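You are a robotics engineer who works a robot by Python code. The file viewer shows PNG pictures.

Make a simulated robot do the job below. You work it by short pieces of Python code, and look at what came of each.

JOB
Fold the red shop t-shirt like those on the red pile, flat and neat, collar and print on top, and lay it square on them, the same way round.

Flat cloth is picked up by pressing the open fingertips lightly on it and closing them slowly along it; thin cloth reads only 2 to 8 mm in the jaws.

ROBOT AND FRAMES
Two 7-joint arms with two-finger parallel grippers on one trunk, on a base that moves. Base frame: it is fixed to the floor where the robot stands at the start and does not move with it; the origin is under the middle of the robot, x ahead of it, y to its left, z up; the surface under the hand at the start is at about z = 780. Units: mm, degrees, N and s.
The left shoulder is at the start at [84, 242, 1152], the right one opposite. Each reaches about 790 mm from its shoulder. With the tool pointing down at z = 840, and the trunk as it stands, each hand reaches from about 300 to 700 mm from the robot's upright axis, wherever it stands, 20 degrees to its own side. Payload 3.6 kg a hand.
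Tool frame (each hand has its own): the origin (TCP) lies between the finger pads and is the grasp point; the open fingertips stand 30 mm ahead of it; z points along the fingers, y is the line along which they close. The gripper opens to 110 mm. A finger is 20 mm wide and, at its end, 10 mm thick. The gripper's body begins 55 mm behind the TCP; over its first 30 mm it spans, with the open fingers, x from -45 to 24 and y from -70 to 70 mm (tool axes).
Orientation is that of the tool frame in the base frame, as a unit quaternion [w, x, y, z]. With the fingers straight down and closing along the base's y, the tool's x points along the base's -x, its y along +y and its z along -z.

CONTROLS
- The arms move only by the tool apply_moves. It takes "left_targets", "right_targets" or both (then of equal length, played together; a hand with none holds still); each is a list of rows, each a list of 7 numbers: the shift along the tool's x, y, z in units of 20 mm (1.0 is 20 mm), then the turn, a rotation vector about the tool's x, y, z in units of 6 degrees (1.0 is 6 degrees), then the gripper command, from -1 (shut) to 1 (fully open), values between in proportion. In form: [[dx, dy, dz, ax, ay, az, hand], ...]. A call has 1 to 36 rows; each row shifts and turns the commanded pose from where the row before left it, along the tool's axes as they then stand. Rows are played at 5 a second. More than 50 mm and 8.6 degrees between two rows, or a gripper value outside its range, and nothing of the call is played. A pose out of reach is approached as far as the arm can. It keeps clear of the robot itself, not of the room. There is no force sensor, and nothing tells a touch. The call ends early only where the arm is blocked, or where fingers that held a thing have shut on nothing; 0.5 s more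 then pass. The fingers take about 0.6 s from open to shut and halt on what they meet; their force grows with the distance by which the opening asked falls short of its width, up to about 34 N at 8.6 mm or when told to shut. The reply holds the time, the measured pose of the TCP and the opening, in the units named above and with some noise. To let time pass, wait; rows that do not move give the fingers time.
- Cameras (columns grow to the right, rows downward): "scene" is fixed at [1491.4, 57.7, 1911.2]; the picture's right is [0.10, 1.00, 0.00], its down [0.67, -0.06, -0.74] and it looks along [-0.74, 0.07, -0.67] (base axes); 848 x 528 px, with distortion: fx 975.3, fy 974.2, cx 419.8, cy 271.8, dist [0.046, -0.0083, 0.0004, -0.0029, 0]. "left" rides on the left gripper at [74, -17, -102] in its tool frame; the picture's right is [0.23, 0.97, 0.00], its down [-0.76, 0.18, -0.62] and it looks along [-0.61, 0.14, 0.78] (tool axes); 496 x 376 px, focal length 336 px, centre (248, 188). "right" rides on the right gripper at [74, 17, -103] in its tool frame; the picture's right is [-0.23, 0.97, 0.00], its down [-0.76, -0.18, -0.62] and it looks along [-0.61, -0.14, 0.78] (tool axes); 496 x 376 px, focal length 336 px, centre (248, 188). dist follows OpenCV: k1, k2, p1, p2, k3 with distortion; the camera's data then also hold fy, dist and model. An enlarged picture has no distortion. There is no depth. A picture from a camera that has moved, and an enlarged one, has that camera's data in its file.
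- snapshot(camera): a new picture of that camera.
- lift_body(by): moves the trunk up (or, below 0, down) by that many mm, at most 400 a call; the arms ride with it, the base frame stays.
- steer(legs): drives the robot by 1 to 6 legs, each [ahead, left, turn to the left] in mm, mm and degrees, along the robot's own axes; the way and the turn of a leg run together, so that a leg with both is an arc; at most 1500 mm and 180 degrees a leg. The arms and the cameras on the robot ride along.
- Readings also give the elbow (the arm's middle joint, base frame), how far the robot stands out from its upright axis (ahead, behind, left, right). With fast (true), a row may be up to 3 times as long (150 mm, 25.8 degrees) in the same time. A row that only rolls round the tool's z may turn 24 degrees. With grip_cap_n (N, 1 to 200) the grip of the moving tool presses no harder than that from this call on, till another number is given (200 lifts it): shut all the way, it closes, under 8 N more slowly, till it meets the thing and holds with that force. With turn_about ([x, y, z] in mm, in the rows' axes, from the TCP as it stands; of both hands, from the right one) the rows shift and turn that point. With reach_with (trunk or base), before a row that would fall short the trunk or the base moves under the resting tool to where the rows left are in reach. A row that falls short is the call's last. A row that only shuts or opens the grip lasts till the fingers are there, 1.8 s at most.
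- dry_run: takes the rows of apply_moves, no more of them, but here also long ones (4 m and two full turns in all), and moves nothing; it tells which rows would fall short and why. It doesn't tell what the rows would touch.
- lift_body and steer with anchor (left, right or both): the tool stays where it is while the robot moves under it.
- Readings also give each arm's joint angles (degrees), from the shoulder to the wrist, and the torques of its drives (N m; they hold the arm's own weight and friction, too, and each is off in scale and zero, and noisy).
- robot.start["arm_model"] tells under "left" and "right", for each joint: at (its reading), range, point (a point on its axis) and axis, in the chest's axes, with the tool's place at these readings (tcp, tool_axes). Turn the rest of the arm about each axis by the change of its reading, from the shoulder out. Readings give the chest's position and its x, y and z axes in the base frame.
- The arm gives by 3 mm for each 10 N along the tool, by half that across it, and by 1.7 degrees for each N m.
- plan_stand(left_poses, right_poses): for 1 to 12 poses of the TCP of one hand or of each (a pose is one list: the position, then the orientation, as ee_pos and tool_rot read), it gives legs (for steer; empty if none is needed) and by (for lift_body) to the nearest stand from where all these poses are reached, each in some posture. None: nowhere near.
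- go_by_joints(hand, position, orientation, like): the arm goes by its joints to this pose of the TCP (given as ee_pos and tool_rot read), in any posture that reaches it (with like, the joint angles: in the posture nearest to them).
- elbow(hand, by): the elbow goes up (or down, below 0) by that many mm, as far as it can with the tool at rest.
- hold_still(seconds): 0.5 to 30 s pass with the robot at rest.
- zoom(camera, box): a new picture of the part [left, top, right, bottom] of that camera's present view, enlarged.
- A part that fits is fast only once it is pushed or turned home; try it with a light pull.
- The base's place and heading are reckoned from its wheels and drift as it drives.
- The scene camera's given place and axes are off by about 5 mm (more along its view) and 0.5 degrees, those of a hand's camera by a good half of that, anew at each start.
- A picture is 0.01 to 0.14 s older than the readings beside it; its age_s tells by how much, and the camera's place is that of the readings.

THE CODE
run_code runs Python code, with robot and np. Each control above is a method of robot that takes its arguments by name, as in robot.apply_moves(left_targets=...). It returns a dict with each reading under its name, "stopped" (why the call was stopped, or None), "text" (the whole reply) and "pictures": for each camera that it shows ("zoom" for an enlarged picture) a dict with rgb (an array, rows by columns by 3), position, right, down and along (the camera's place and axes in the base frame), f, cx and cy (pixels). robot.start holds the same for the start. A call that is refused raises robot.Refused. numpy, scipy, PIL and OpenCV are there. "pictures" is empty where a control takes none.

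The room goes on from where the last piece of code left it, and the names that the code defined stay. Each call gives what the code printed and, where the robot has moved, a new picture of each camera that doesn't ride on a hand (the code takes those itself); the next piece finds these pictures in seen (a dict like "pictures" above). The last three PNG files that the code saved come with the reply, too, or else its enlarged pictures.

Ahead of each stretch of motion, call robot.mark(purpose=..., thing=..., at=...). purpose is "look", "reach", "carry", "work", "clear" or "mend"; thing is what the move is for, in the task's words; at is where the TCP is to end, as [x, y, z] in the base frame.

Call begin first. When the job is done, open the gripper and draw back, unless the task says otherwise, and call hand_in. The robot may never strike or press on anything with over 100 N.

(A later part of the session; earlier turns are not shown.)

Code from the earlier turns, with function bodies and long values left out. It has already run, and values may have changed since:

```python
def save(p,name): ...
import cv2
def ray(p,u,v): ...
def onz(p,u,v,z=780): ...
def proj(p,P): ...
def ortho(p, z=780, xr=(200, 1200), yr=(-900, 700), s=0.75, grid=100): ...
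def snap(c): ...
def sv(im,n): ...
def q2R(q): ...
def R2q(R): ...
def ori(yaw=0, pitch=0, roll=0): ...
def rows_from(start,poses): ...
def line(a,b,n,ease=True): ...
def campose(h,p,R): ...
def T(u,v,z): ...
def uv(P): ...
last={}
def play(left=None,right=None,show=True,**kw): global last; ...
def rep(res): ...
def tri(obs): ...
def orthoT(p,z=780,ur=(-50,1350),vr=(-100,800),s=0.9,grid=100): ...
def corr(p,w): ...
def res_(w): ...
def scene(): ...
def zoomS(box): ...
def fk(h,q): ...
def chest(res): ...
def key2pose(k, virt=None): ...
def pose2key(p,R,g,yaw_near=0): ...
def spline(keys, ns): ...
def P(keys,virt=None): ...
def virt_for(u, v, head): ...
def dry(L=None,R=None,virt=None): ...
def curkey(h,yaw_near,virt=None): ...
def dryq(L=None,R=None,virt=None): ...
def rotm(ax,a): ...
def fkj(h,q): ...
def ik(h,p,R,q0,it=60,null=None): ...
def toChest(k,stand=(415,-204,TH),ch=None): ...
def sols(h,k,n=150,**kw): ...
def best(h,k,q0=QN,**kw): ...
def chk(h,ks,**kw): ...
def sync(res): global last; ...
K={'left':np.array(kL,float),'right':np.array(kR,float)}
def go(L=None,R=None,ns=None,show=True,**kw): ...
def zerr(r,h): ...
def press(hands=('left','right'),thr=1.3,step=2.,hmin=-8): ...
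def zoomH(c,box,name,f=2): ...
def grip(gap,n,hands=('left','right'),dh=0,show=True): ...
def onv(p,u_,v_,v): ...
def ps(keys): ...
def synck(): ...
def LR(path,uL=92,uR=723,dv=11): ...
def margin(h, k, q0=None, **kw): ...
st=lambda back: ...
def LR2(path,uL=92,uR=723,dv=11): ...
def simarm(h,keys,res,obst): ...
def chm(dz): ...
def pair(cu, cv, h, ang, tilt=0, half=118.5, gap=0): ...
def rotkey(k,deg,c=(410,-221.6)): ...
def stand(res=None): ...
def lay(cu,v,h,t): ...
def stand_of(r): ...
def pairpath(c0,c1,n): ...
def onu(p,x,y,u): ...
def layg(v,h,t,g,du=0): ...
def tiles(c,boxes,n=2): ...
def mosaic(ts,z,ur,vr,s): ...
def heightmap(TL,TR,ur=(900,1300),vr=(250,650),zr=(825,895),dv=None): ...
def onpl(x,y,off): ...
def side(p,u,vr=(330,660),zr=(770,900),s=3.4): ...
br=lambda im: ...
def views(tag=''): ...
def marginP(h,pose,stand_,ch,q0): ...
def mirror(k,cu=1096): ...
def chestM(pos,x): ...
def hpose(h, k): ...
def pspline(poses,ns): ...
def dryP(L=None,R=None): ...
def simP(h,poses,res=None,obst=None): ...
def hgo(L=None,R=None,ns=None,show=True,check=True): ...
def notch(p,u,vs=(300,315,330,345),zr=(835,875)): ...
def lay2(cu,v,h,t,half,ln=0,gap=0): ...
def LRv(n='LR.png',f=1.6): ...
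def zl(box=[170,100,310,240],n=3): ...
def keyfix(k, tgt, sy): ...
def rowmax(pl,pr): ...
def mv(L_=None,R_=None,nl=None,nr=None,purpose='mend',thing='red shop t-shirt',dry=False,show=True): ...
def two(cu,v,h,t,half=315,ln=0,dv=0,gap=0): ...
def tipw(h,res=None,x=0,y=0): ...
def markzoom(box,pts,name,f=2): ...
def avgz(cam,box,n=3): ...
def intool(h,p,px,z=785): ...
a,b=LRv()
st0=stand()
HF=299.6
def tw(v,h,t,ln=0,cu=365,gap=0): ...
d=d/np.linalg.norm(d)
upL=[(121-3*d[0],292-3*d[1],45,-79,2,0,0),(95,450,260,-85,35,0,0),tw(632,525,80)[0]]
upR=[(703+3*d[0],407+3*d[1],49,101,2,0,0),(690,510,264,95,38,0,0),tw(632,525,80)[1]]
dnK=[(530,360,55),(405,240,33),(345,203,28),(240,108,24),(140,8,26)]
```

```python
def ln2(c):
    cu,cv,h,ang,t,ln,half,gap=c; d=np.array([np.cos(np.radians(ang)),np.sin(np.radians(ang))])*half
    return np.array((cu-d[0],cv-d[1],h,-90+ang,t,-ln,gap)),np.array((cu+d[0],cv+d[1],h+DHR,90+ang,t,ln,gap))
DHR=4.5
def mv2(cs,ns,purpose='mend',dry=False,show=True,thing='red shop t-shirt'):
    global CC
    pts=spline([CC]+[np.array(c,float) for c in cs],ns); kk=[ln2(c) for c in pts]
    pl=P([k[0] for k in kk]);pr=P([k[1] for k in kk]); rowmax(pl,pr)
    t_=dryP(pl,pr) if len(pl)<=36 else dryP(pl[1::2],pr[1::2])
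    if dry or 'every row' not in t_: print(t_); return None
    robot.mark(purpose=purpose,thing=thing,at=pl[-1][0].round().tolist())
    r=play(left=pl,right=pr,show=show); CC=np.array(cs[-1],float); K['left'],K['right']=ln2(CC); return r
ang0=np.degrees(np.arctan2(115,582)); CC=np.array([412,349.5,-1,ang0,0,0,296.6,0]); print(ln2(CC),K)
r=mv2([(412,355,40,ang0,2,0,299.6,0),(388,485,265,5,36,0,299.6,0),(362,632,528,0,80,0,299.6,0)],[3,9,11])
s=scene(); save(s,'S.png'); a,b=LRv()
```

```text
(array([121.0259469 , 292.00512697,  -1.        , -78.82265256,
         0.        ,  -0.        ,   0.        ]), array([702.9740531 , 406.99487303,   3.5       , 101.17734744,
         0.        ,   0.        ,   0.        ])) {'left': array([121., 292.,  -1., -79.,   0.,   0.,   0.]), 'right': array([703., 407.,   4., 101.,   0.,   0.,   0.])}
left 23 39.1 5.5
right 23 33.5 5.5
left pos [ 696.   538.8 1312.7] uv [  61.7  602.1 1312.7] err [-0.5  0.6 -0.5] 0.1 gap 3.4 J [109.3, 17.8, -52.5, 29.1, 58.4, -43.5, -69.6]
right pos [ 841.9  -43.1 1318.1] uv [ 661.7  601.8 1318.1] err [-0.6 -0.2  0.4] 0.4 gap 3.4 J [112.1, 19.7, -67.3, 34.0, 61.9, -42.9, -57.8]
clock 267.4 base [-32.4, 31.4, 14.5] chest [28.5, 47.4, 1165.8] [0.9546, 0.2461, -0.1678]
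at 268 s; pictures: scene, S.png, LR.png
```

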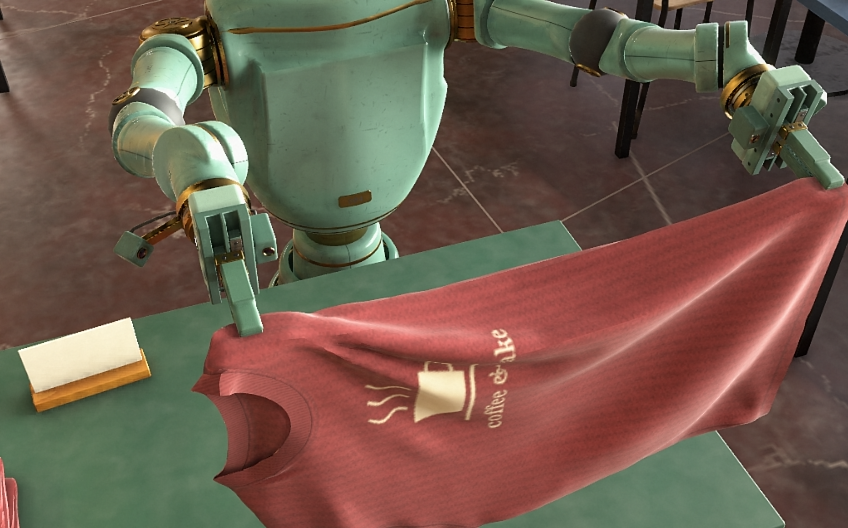

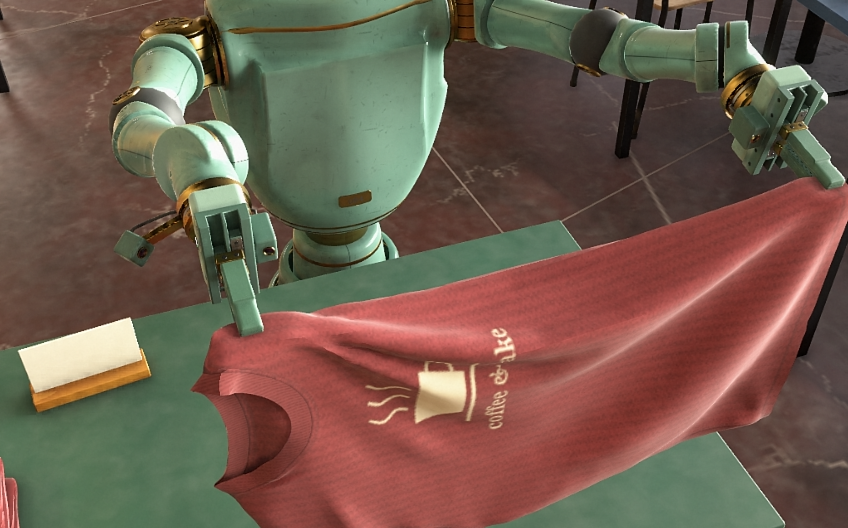

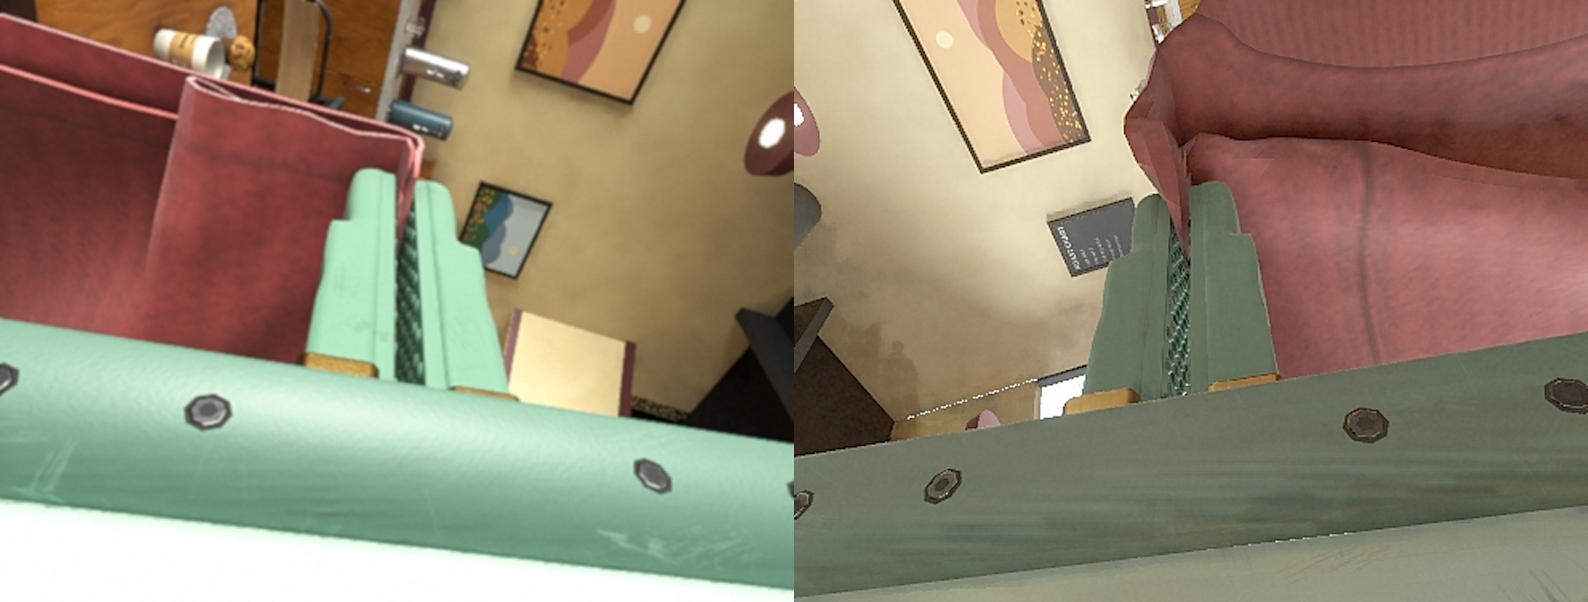

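```python
HF=301
r=mv2([(362,530,362,0,54,0,HF,0),(362,408,242,0,33,0,HF,0),(362,346,203,0,28,0,HF,0),(362,242,107,0,24,0,HF,0),(362,140,9,0,26,0,HF,0)],[7,6,3,6,7],purpose='work')
s=scene(); sv(orthoT(s,z=784,ur=(-50,900),vr=(-50,620),s=1.2,grid=50),'O.png')
a,b=LRv()
```

```text
left 29 30.7 4.4
right 29 30.7 4.4
left pos [234.9 424.  816.8] uv [ 60.8 126.9 816.8] err [0.  0.3 0.8] 0.2 gap 3.4 J [45.7, 79.8, -77.5, 138.4, 45.9, -72.5, 4.8]
right pos [ 381.6 -160.1  821.1] uv [663.  126.9 821.1] err [0.1 0.  0.6] 0.2 gap 3.2 J [66.2, 75.7, -99.4, 140.9, 45.4, -78.0, 15.0]
clock 277.0 base [-32.4, 31.3, 14.5] chest [28.3, 47.2, 1164.8] [0.9546, 0.2461, -0.1681]
at 277 s; pictures: scene, O.png, LR.png
```

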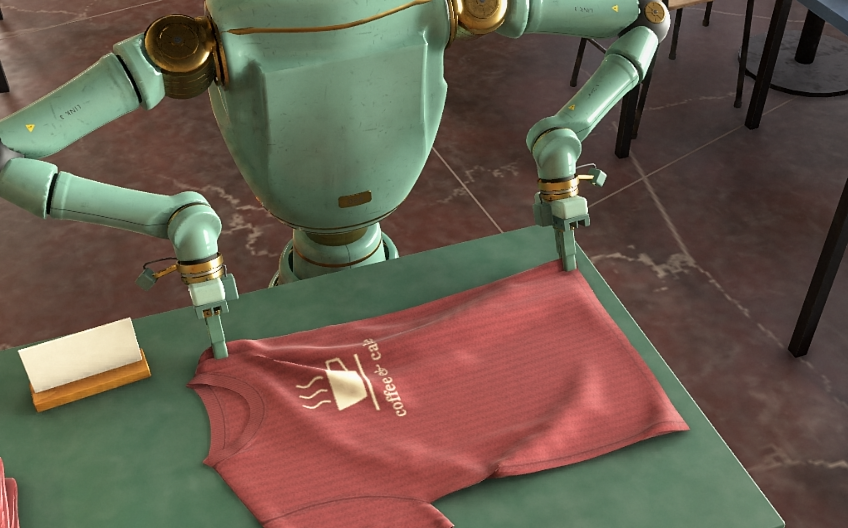

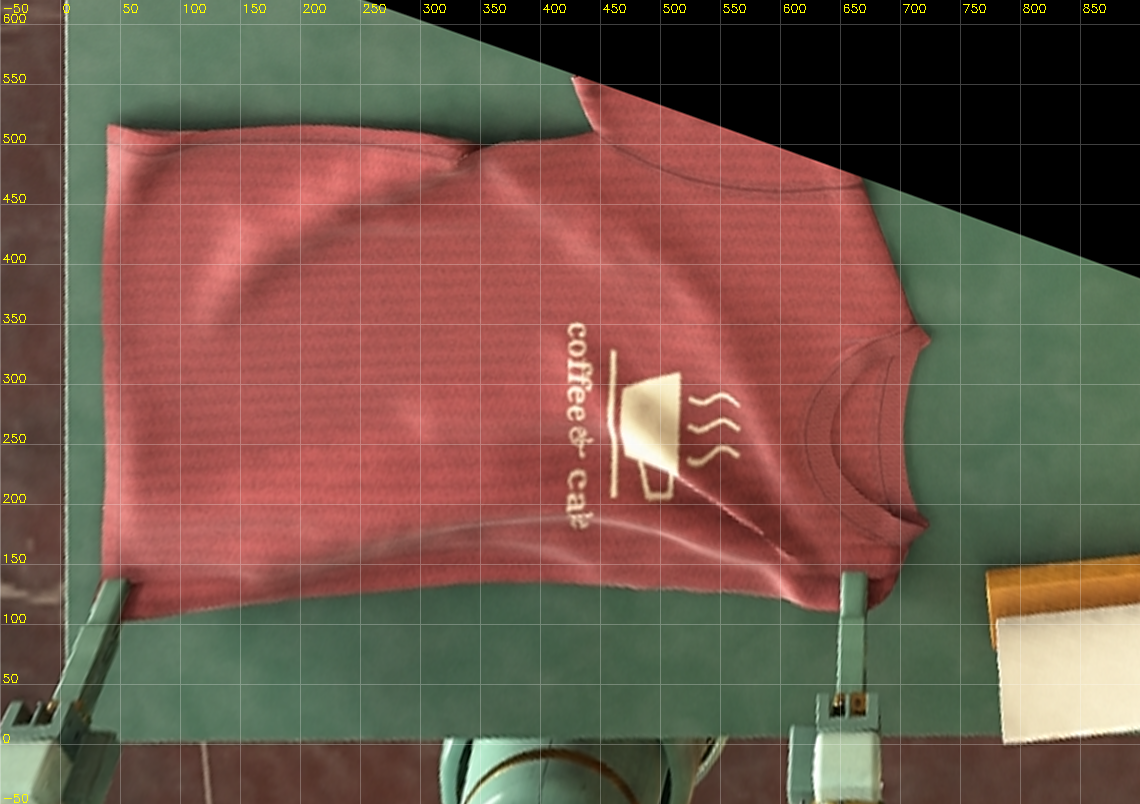

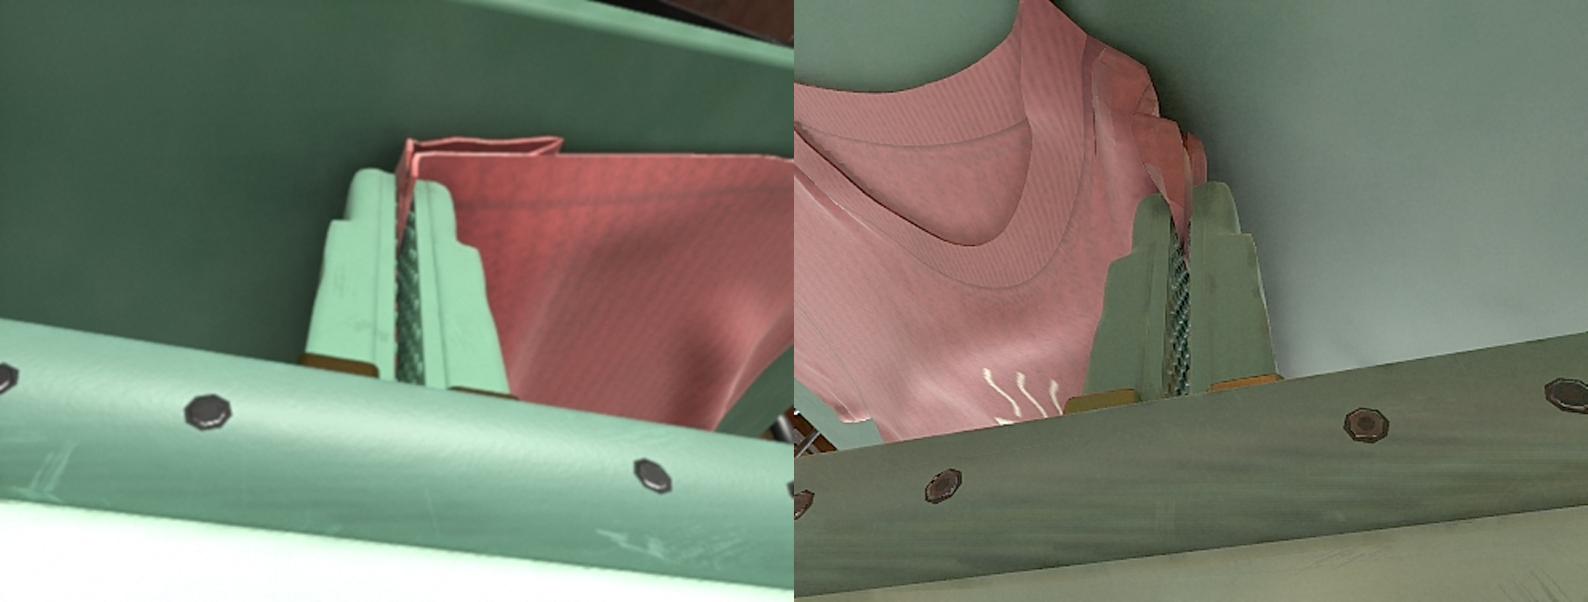

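```python
zS=avgz('scene',[180,230,620,503]); sv(zS['rgb'].astype('uint8'),'A.png')
zS2=avgz('scene',[200,290,440,440]); sv(cv2.resize(zS2['rgb'].astype('uint8'),None,fx=1.5,fy=1.5,interpolation=cv2.INTER_CUBIC),'B.png')
print(last['left_joint torques'],last['right_joint torques'])
```

```text
[5.47, 4.49, 4.74, 3.4, 0.19, -0.16, -0.06] [4.61, 3.08, 2.33, 5.12, 0.08, -0.12, 0.01]
at 277 s; pictures: A.png, B.png
```

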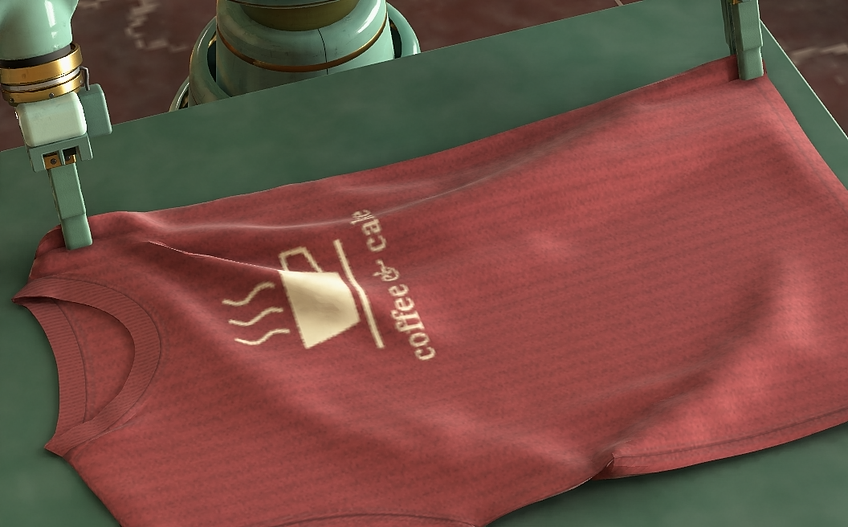

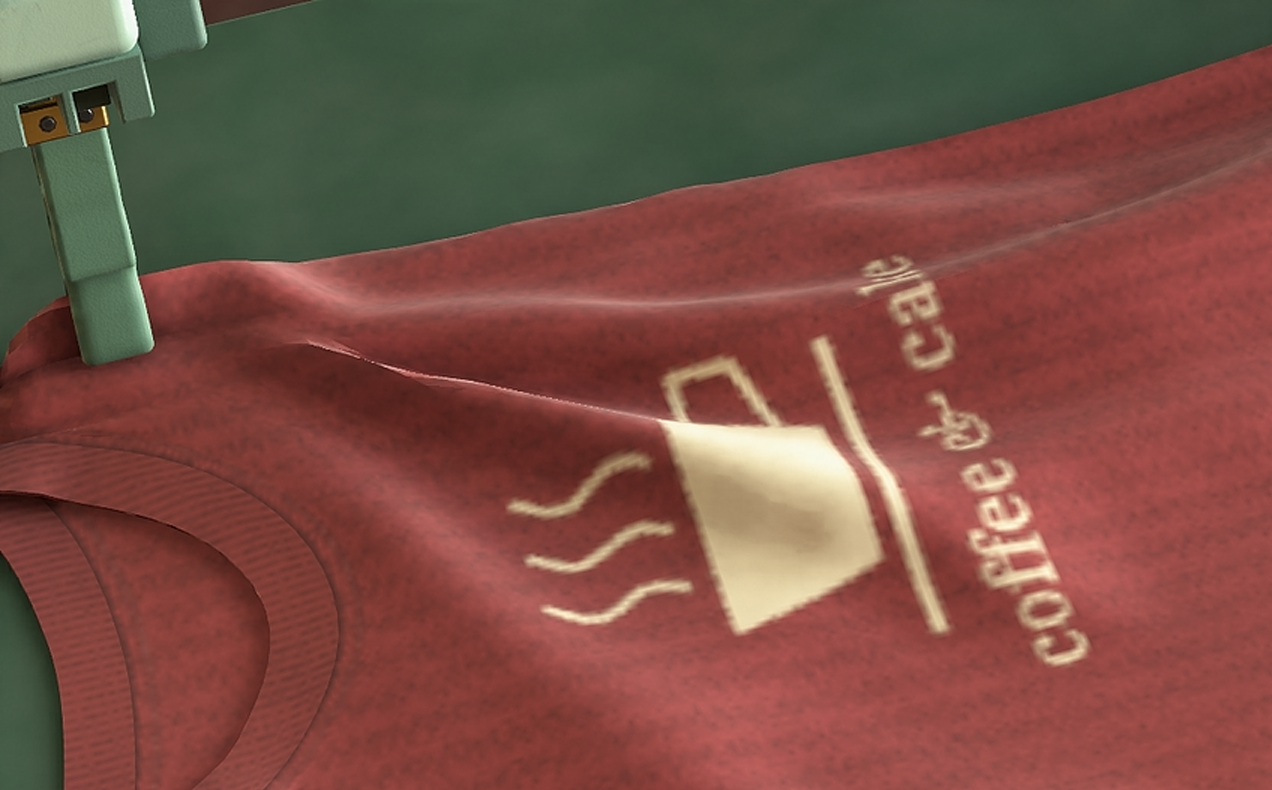

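```python
r=mv2([(362,152,8,0,28,0,298,0)],[3],purpose='work')
s=scene(); sv(orthoT(s,z=784,ur=(-50,900),vr=(-50,620),s=1.2,grid=50),'O.png')
```

```text
left 3 5.8 1.0
right 3 5.8 1.0
left pos [246.3 424.2 814.4] uv [ 63.3 138.  814.4] err [-0.1  0.7 -0.1] 0.4 gap 3.4 J [45.6, 78.2, -77.2, 137.0, 44.0, -72.3, 5.2]
right pos [ 391.5 -154.6  819.5] uv [660.1 137.9 819.5] err [-0.  -0.1  0.5] 0.1 gap 3.2 J [65.7, 74.3, -99.0, 139.5, 43.2, -77.8, 15.7]
clock 278.7 base [-32.4, 31.4, 14.5] chest [28.2, 47.2, 1164.8] [0.9546, 0.2461, -0.168]
at 279 s; pictures: scene, O.png
```

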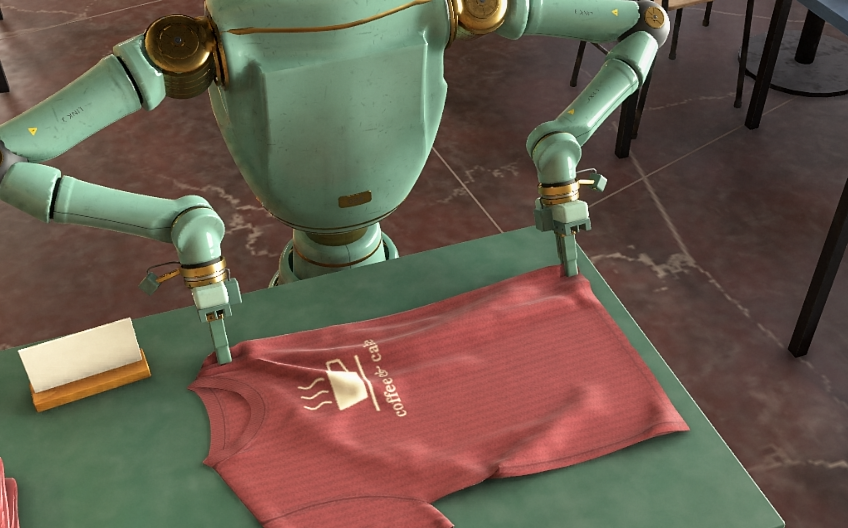

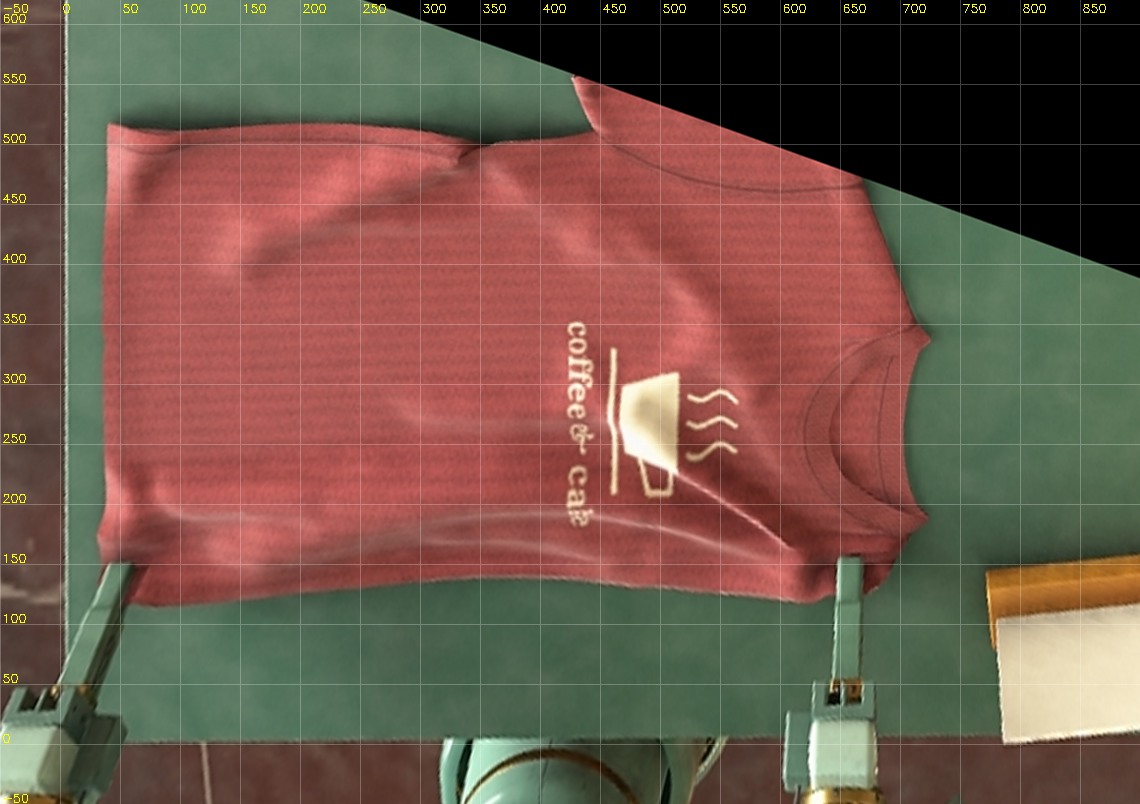

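```python
robot.mark(purpose='clear',thing='red shop t-shirt',at=key2pose((55,400,270,-90,4,0,60))[0].round().tolist())
cs=[(362,152,8+2*i,0,28,0,298,8*i) for i in (1,2,3)]+[(362,151,15,0,28,0,298,24)]
kk=[ln2(c) for c in cs]; r=play(left=P([k[0] for k in kk]),right=P([k[1] for k in kk]),show=False); CC=np.array(cs[-1],float)
r=mv2([(362,140,65,0,24,0,299,34),(364,260,190,0,14,0,304,56),(366,400,270,0,4,0,312,60)],[3,5,7],purpose='reach')
s=scene(); sv(orthoT(s,z=784,ur=(-50,900),vr=(-50,620),s=1.2,grid=50),'O.png')
a,b=LRv()
```

```text
left 15 53.2 2.7
right 15 53.2 2.7
right hand would fall short: row 3, 4, 5 (row 3: joint 4 at its end; short by 9.0 mm and 1.0 degrees; another posture of the arm reaches the last pose)
at 280 s; pictures: scene, O.png, LR.png
```

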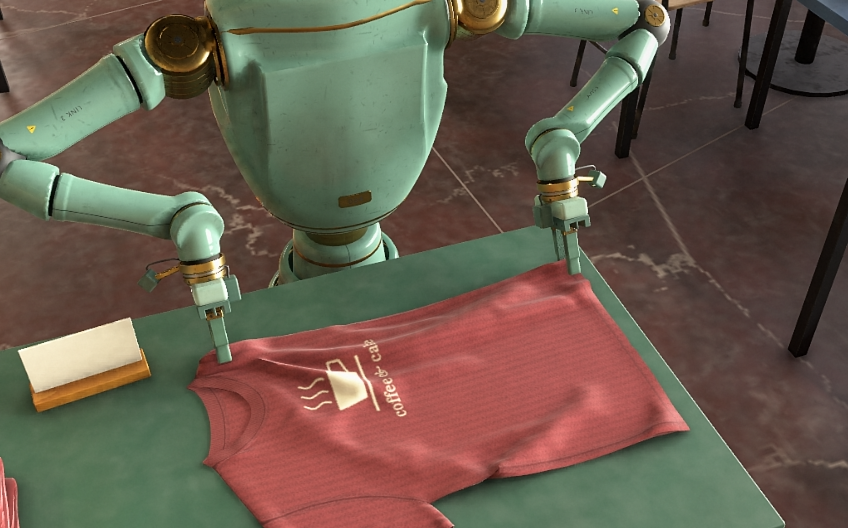

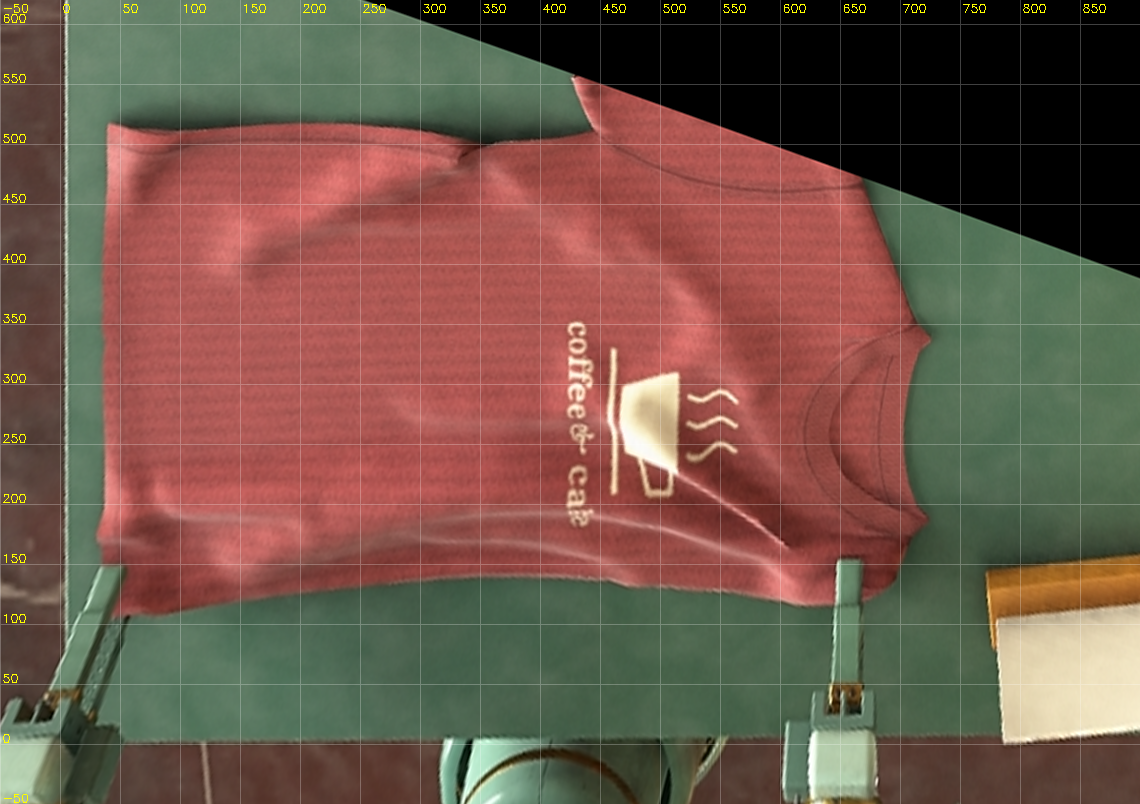

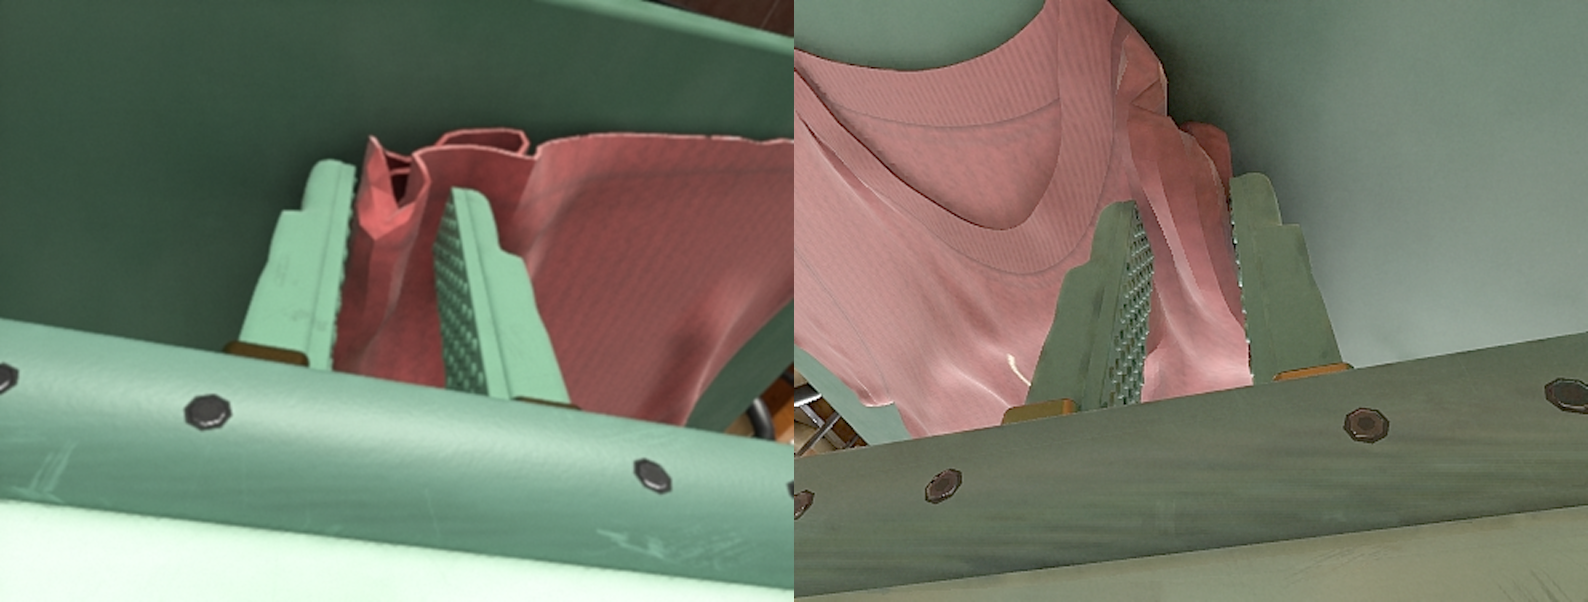

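```python
r=mv2([(362,143,50,0,18,4,299,30),(363,160,85,0,12,5,300,40),(364,270,190,0,8,3,305,56),(366,400,270,0,4,0,312,60)],[3,2,5,7],purpose='reach')
s=scene(); sv(orthoT(s,z=784,ur=(-50,900),vr=(-50,620),s=1.2,grid=50),'O.png')
a,b=LRv()
```

```text
left 17 41.2 4.2
right 17 41.2 4.2
left pos [ 496.1  497.2 1078.5] uv [  53.4  398.1 1078.5] err [ 0.   0.6 -1.4] 0.2 gap 60.5 J [101.3, 35.7, -69.8, 60.5, 127.9, -133.3, -18.0]
right pos [ 648.4 -108.2 1084.4] uv [ 677.7  398.3 1084.4] err [ 0.3  0.4 -0. ] 0.3 gap 60.7 J [109.3, 36.4, -85.3, 62.1, 133.2, -123.5, -20.9]
clock 284.4 base [-32.4, 31.4, 14.5] chest [28.6, 47.4, 1164.9] [0.9545, 0.2461, -0.1683]
at 284 s; pictures: scene, O.png, LR.png
```

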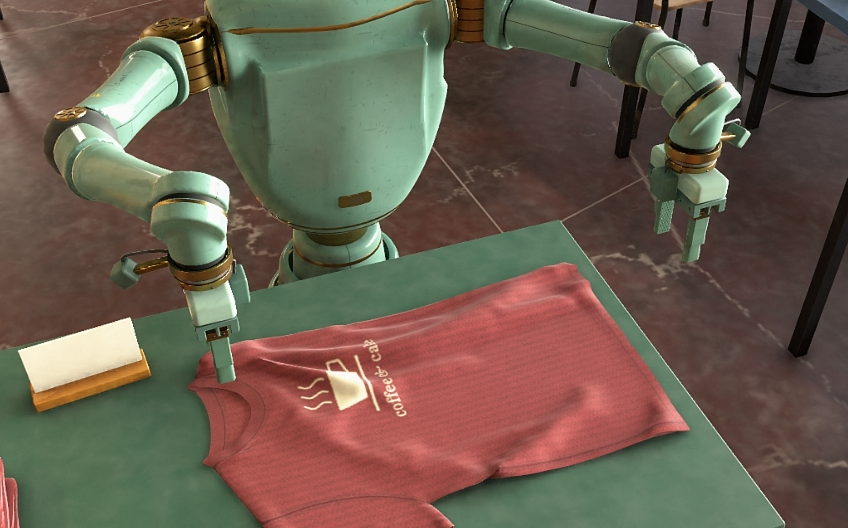

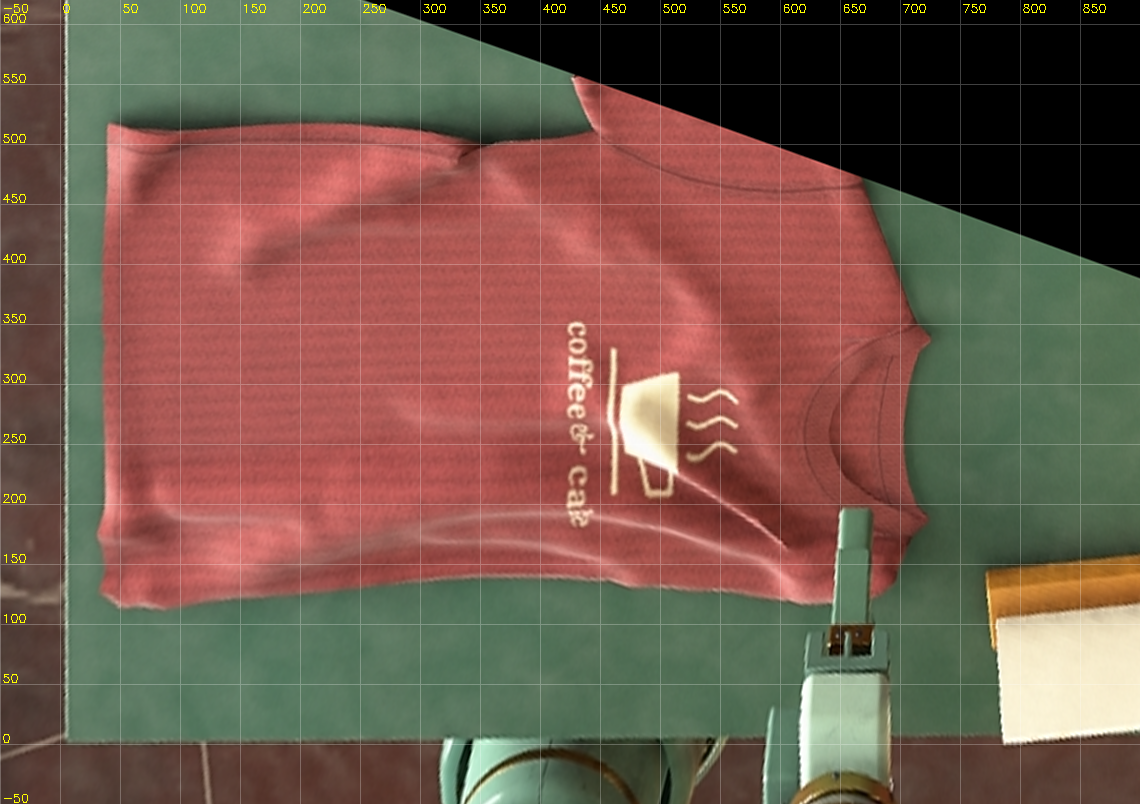

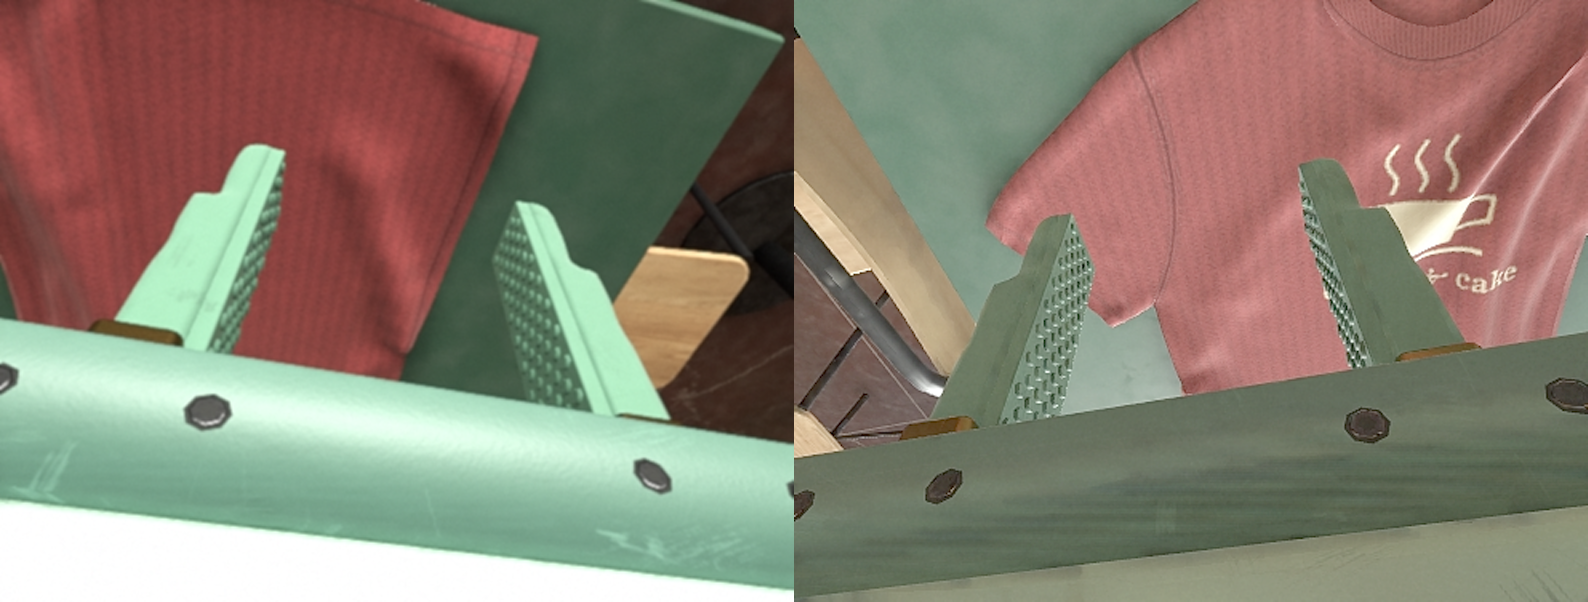

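```python
oa=br(orthoT(a,z=786,ur=(0,760),vr=(80,660),s=1.3,grid=50)); ob=br(orthoT(b,z=786,ur=(0,760),vr=(80,660),s=1.3,grid=50))
sv(oa,'A.png'); sv(ob,'B.png')
zS=avgz('scene',[180,240,620,500]); sv(orthoT(zS,z=786,ur=(0,760),vr=(80,360),s=2,grid=50),'C.png')
print(uv(a['position']),uv(b['position']))
```

```text
[ -19.40003937  373.06586345 1180.3       ] [ 751.96175509  373.97803262 1185.7       ]
at 284 s; pictures: A.png, B.png, C.png
```

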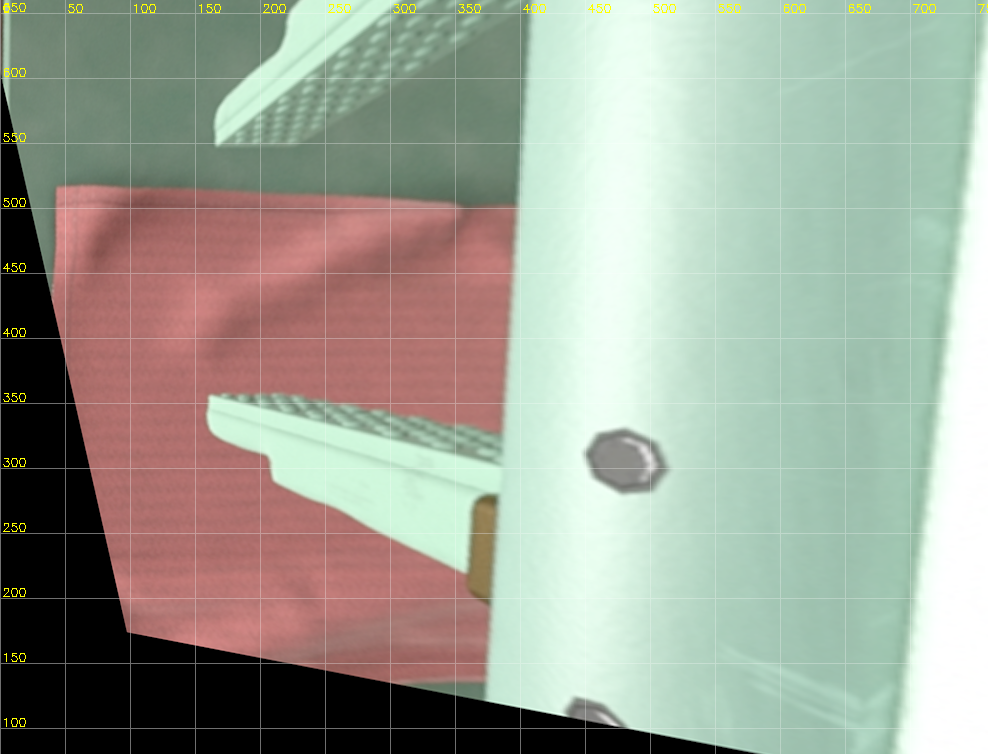

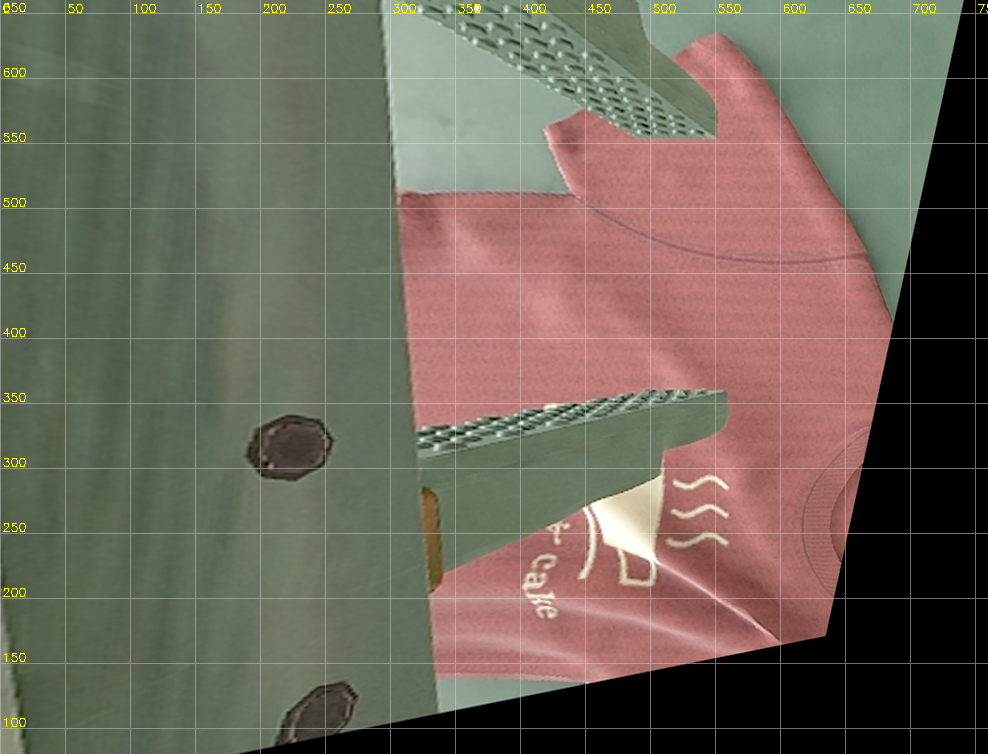

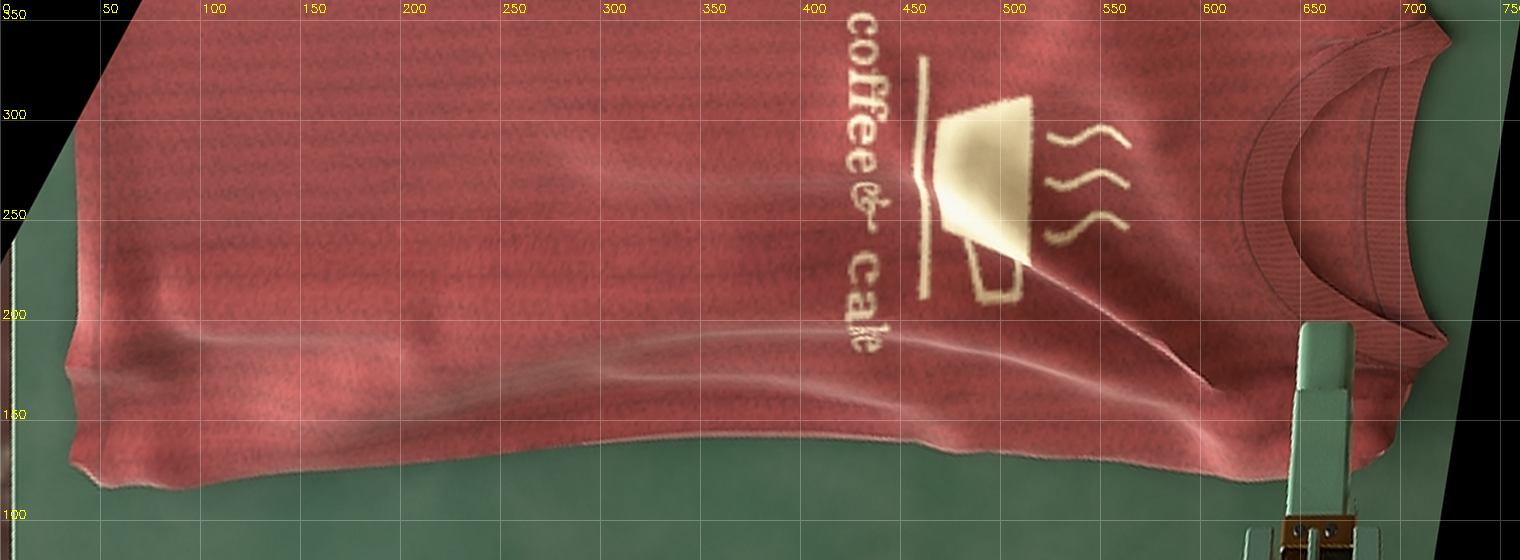

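```python
robot.mark(purpose='reach',thing='red shop t-shirt',at=key2pose((54,400,115,-90,4,0,60))[0].round().tolist())
r=robot.lift_body(by=-155); print(r['stopped']); sync(r); synck(); rep(r); print(K)
a,b=LRv()
sv(np.hstack([br(orthoT(a,z=785,ur=(0,220),vr=(280,540),s=3,grid=50)),br(orthoT(b,z=786,ur=(540,760),vr=(280,540),s=3,grid=50))]),'B.png')
```

```text
None
left pos [495.5 497.2 924.5] uv [ 53.2 397.5 924.5] err [0. 0. 0.] 0.0 gap 60.5 J [114.8, 48.3, -76.5, 83.5, 135.9, -130.4, -7.7]
right pos [ 647.7 -108.8  930.9] uv [678.1 397.5 930.9] err [0. 0. 0.] 0.0 gap 60.7 J [118.9, 47.7, -81.6, 84.7, 137.5, -127.8, -6.8]
clock 286.8 base [-32.5, 31.3, 14.5] chest [90.3, 63.6, 1010.8] [0.9084, 0.2342, -0.3463]
{'left': array([ 5.32061438e+01,  3.99687715e+02,  1.14579502e+02, -8.96312291e+01,
        4.17160950e+00,  6.91814205e-02,  6.00000000e+01]), 'right': array([ 6.78105412e+02,  3.99576450e+02,  1.20972727e+02,  9.01226947e+01,
        3.98954206e+00, -8.09762468e-02,  6.00000000e+01])}
at 287 s; pictures: scene, LR.png, B.png
```

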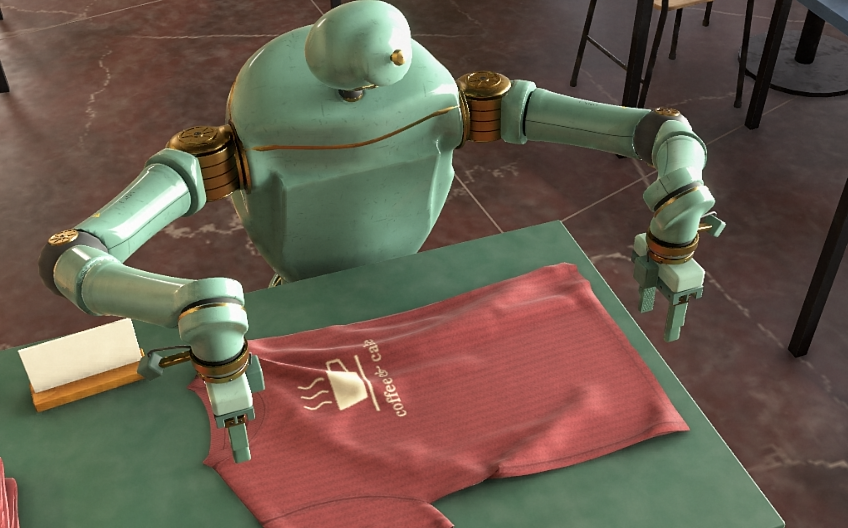

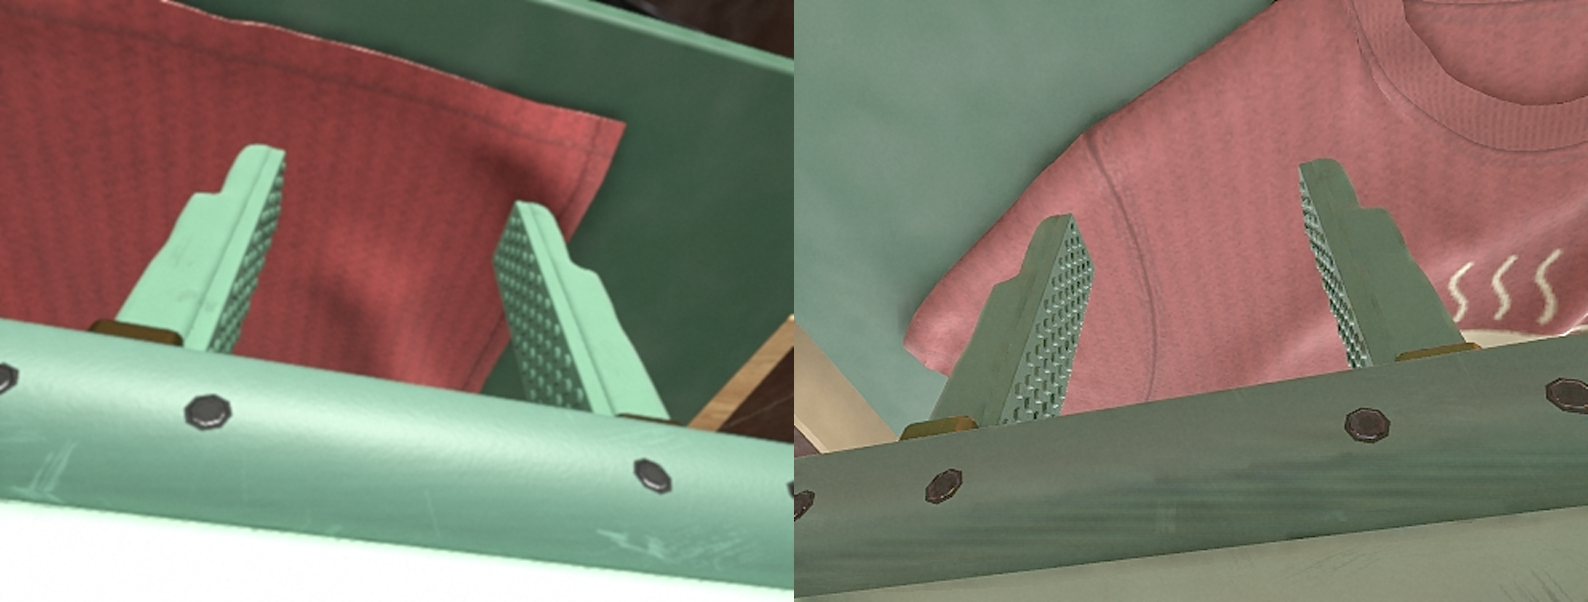

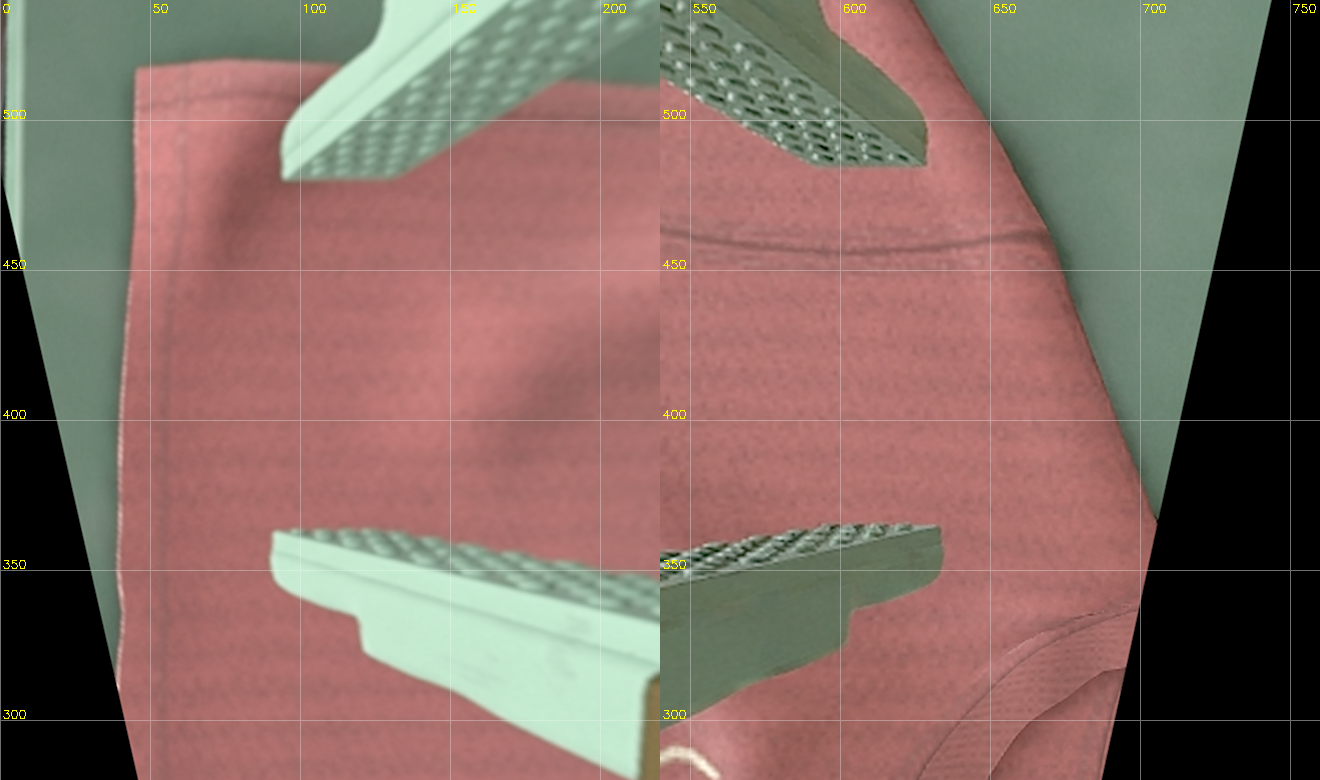

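```python
r=mv([(63,396,3.5,-90,0,0,60)],[(662,392,7,90,0,0,60)],[7],purpose='reach')
print(zerr(r,'left'),zerr(r,'right'))
r=press(thr=2.8,step=2.)
a,b=LRv()
```

```text
left 7 23.9 0.9
right 7 24.7 0.9
left pos [496.5 487.  813.7] uv [ 63.4 396.  813.7] err [ 0.1 -0.4  0.2] 0.6 gap 59.2 J [100.6, 47.3, -75.0, 84.0, 123.5, -119.6, -14.7]
right pos [638.7 -94.4 817.5] uv [661.9 392.3 817.5] err [0.2 0.2 0.5] 0.2 gap 57.8 J [104.6, 47.1, -80.8, 87.2, 124.7, -116.3, -11.2]
clock 288.9 base [-32.4, 31.3, 14.5] chest [90.2, 63.4, 1010.8] [0.9085, 0.2342, -0.3462]
0.20000000000004547 0.5
left 1.5 2.0 [17.37, 0.42, 7.05, 0.72] | right 5.0 2.3 [9.64, 0.81, 3.23, 1.35] | 289.7
left -0.5 3.8 [15.14, 0.25, 5.44, 0.61] | right 3.0 4.0 [8.11, 0.62, 2.36, 0.51] | 290.6
at 291 s; pictures: scene, LR.png
```

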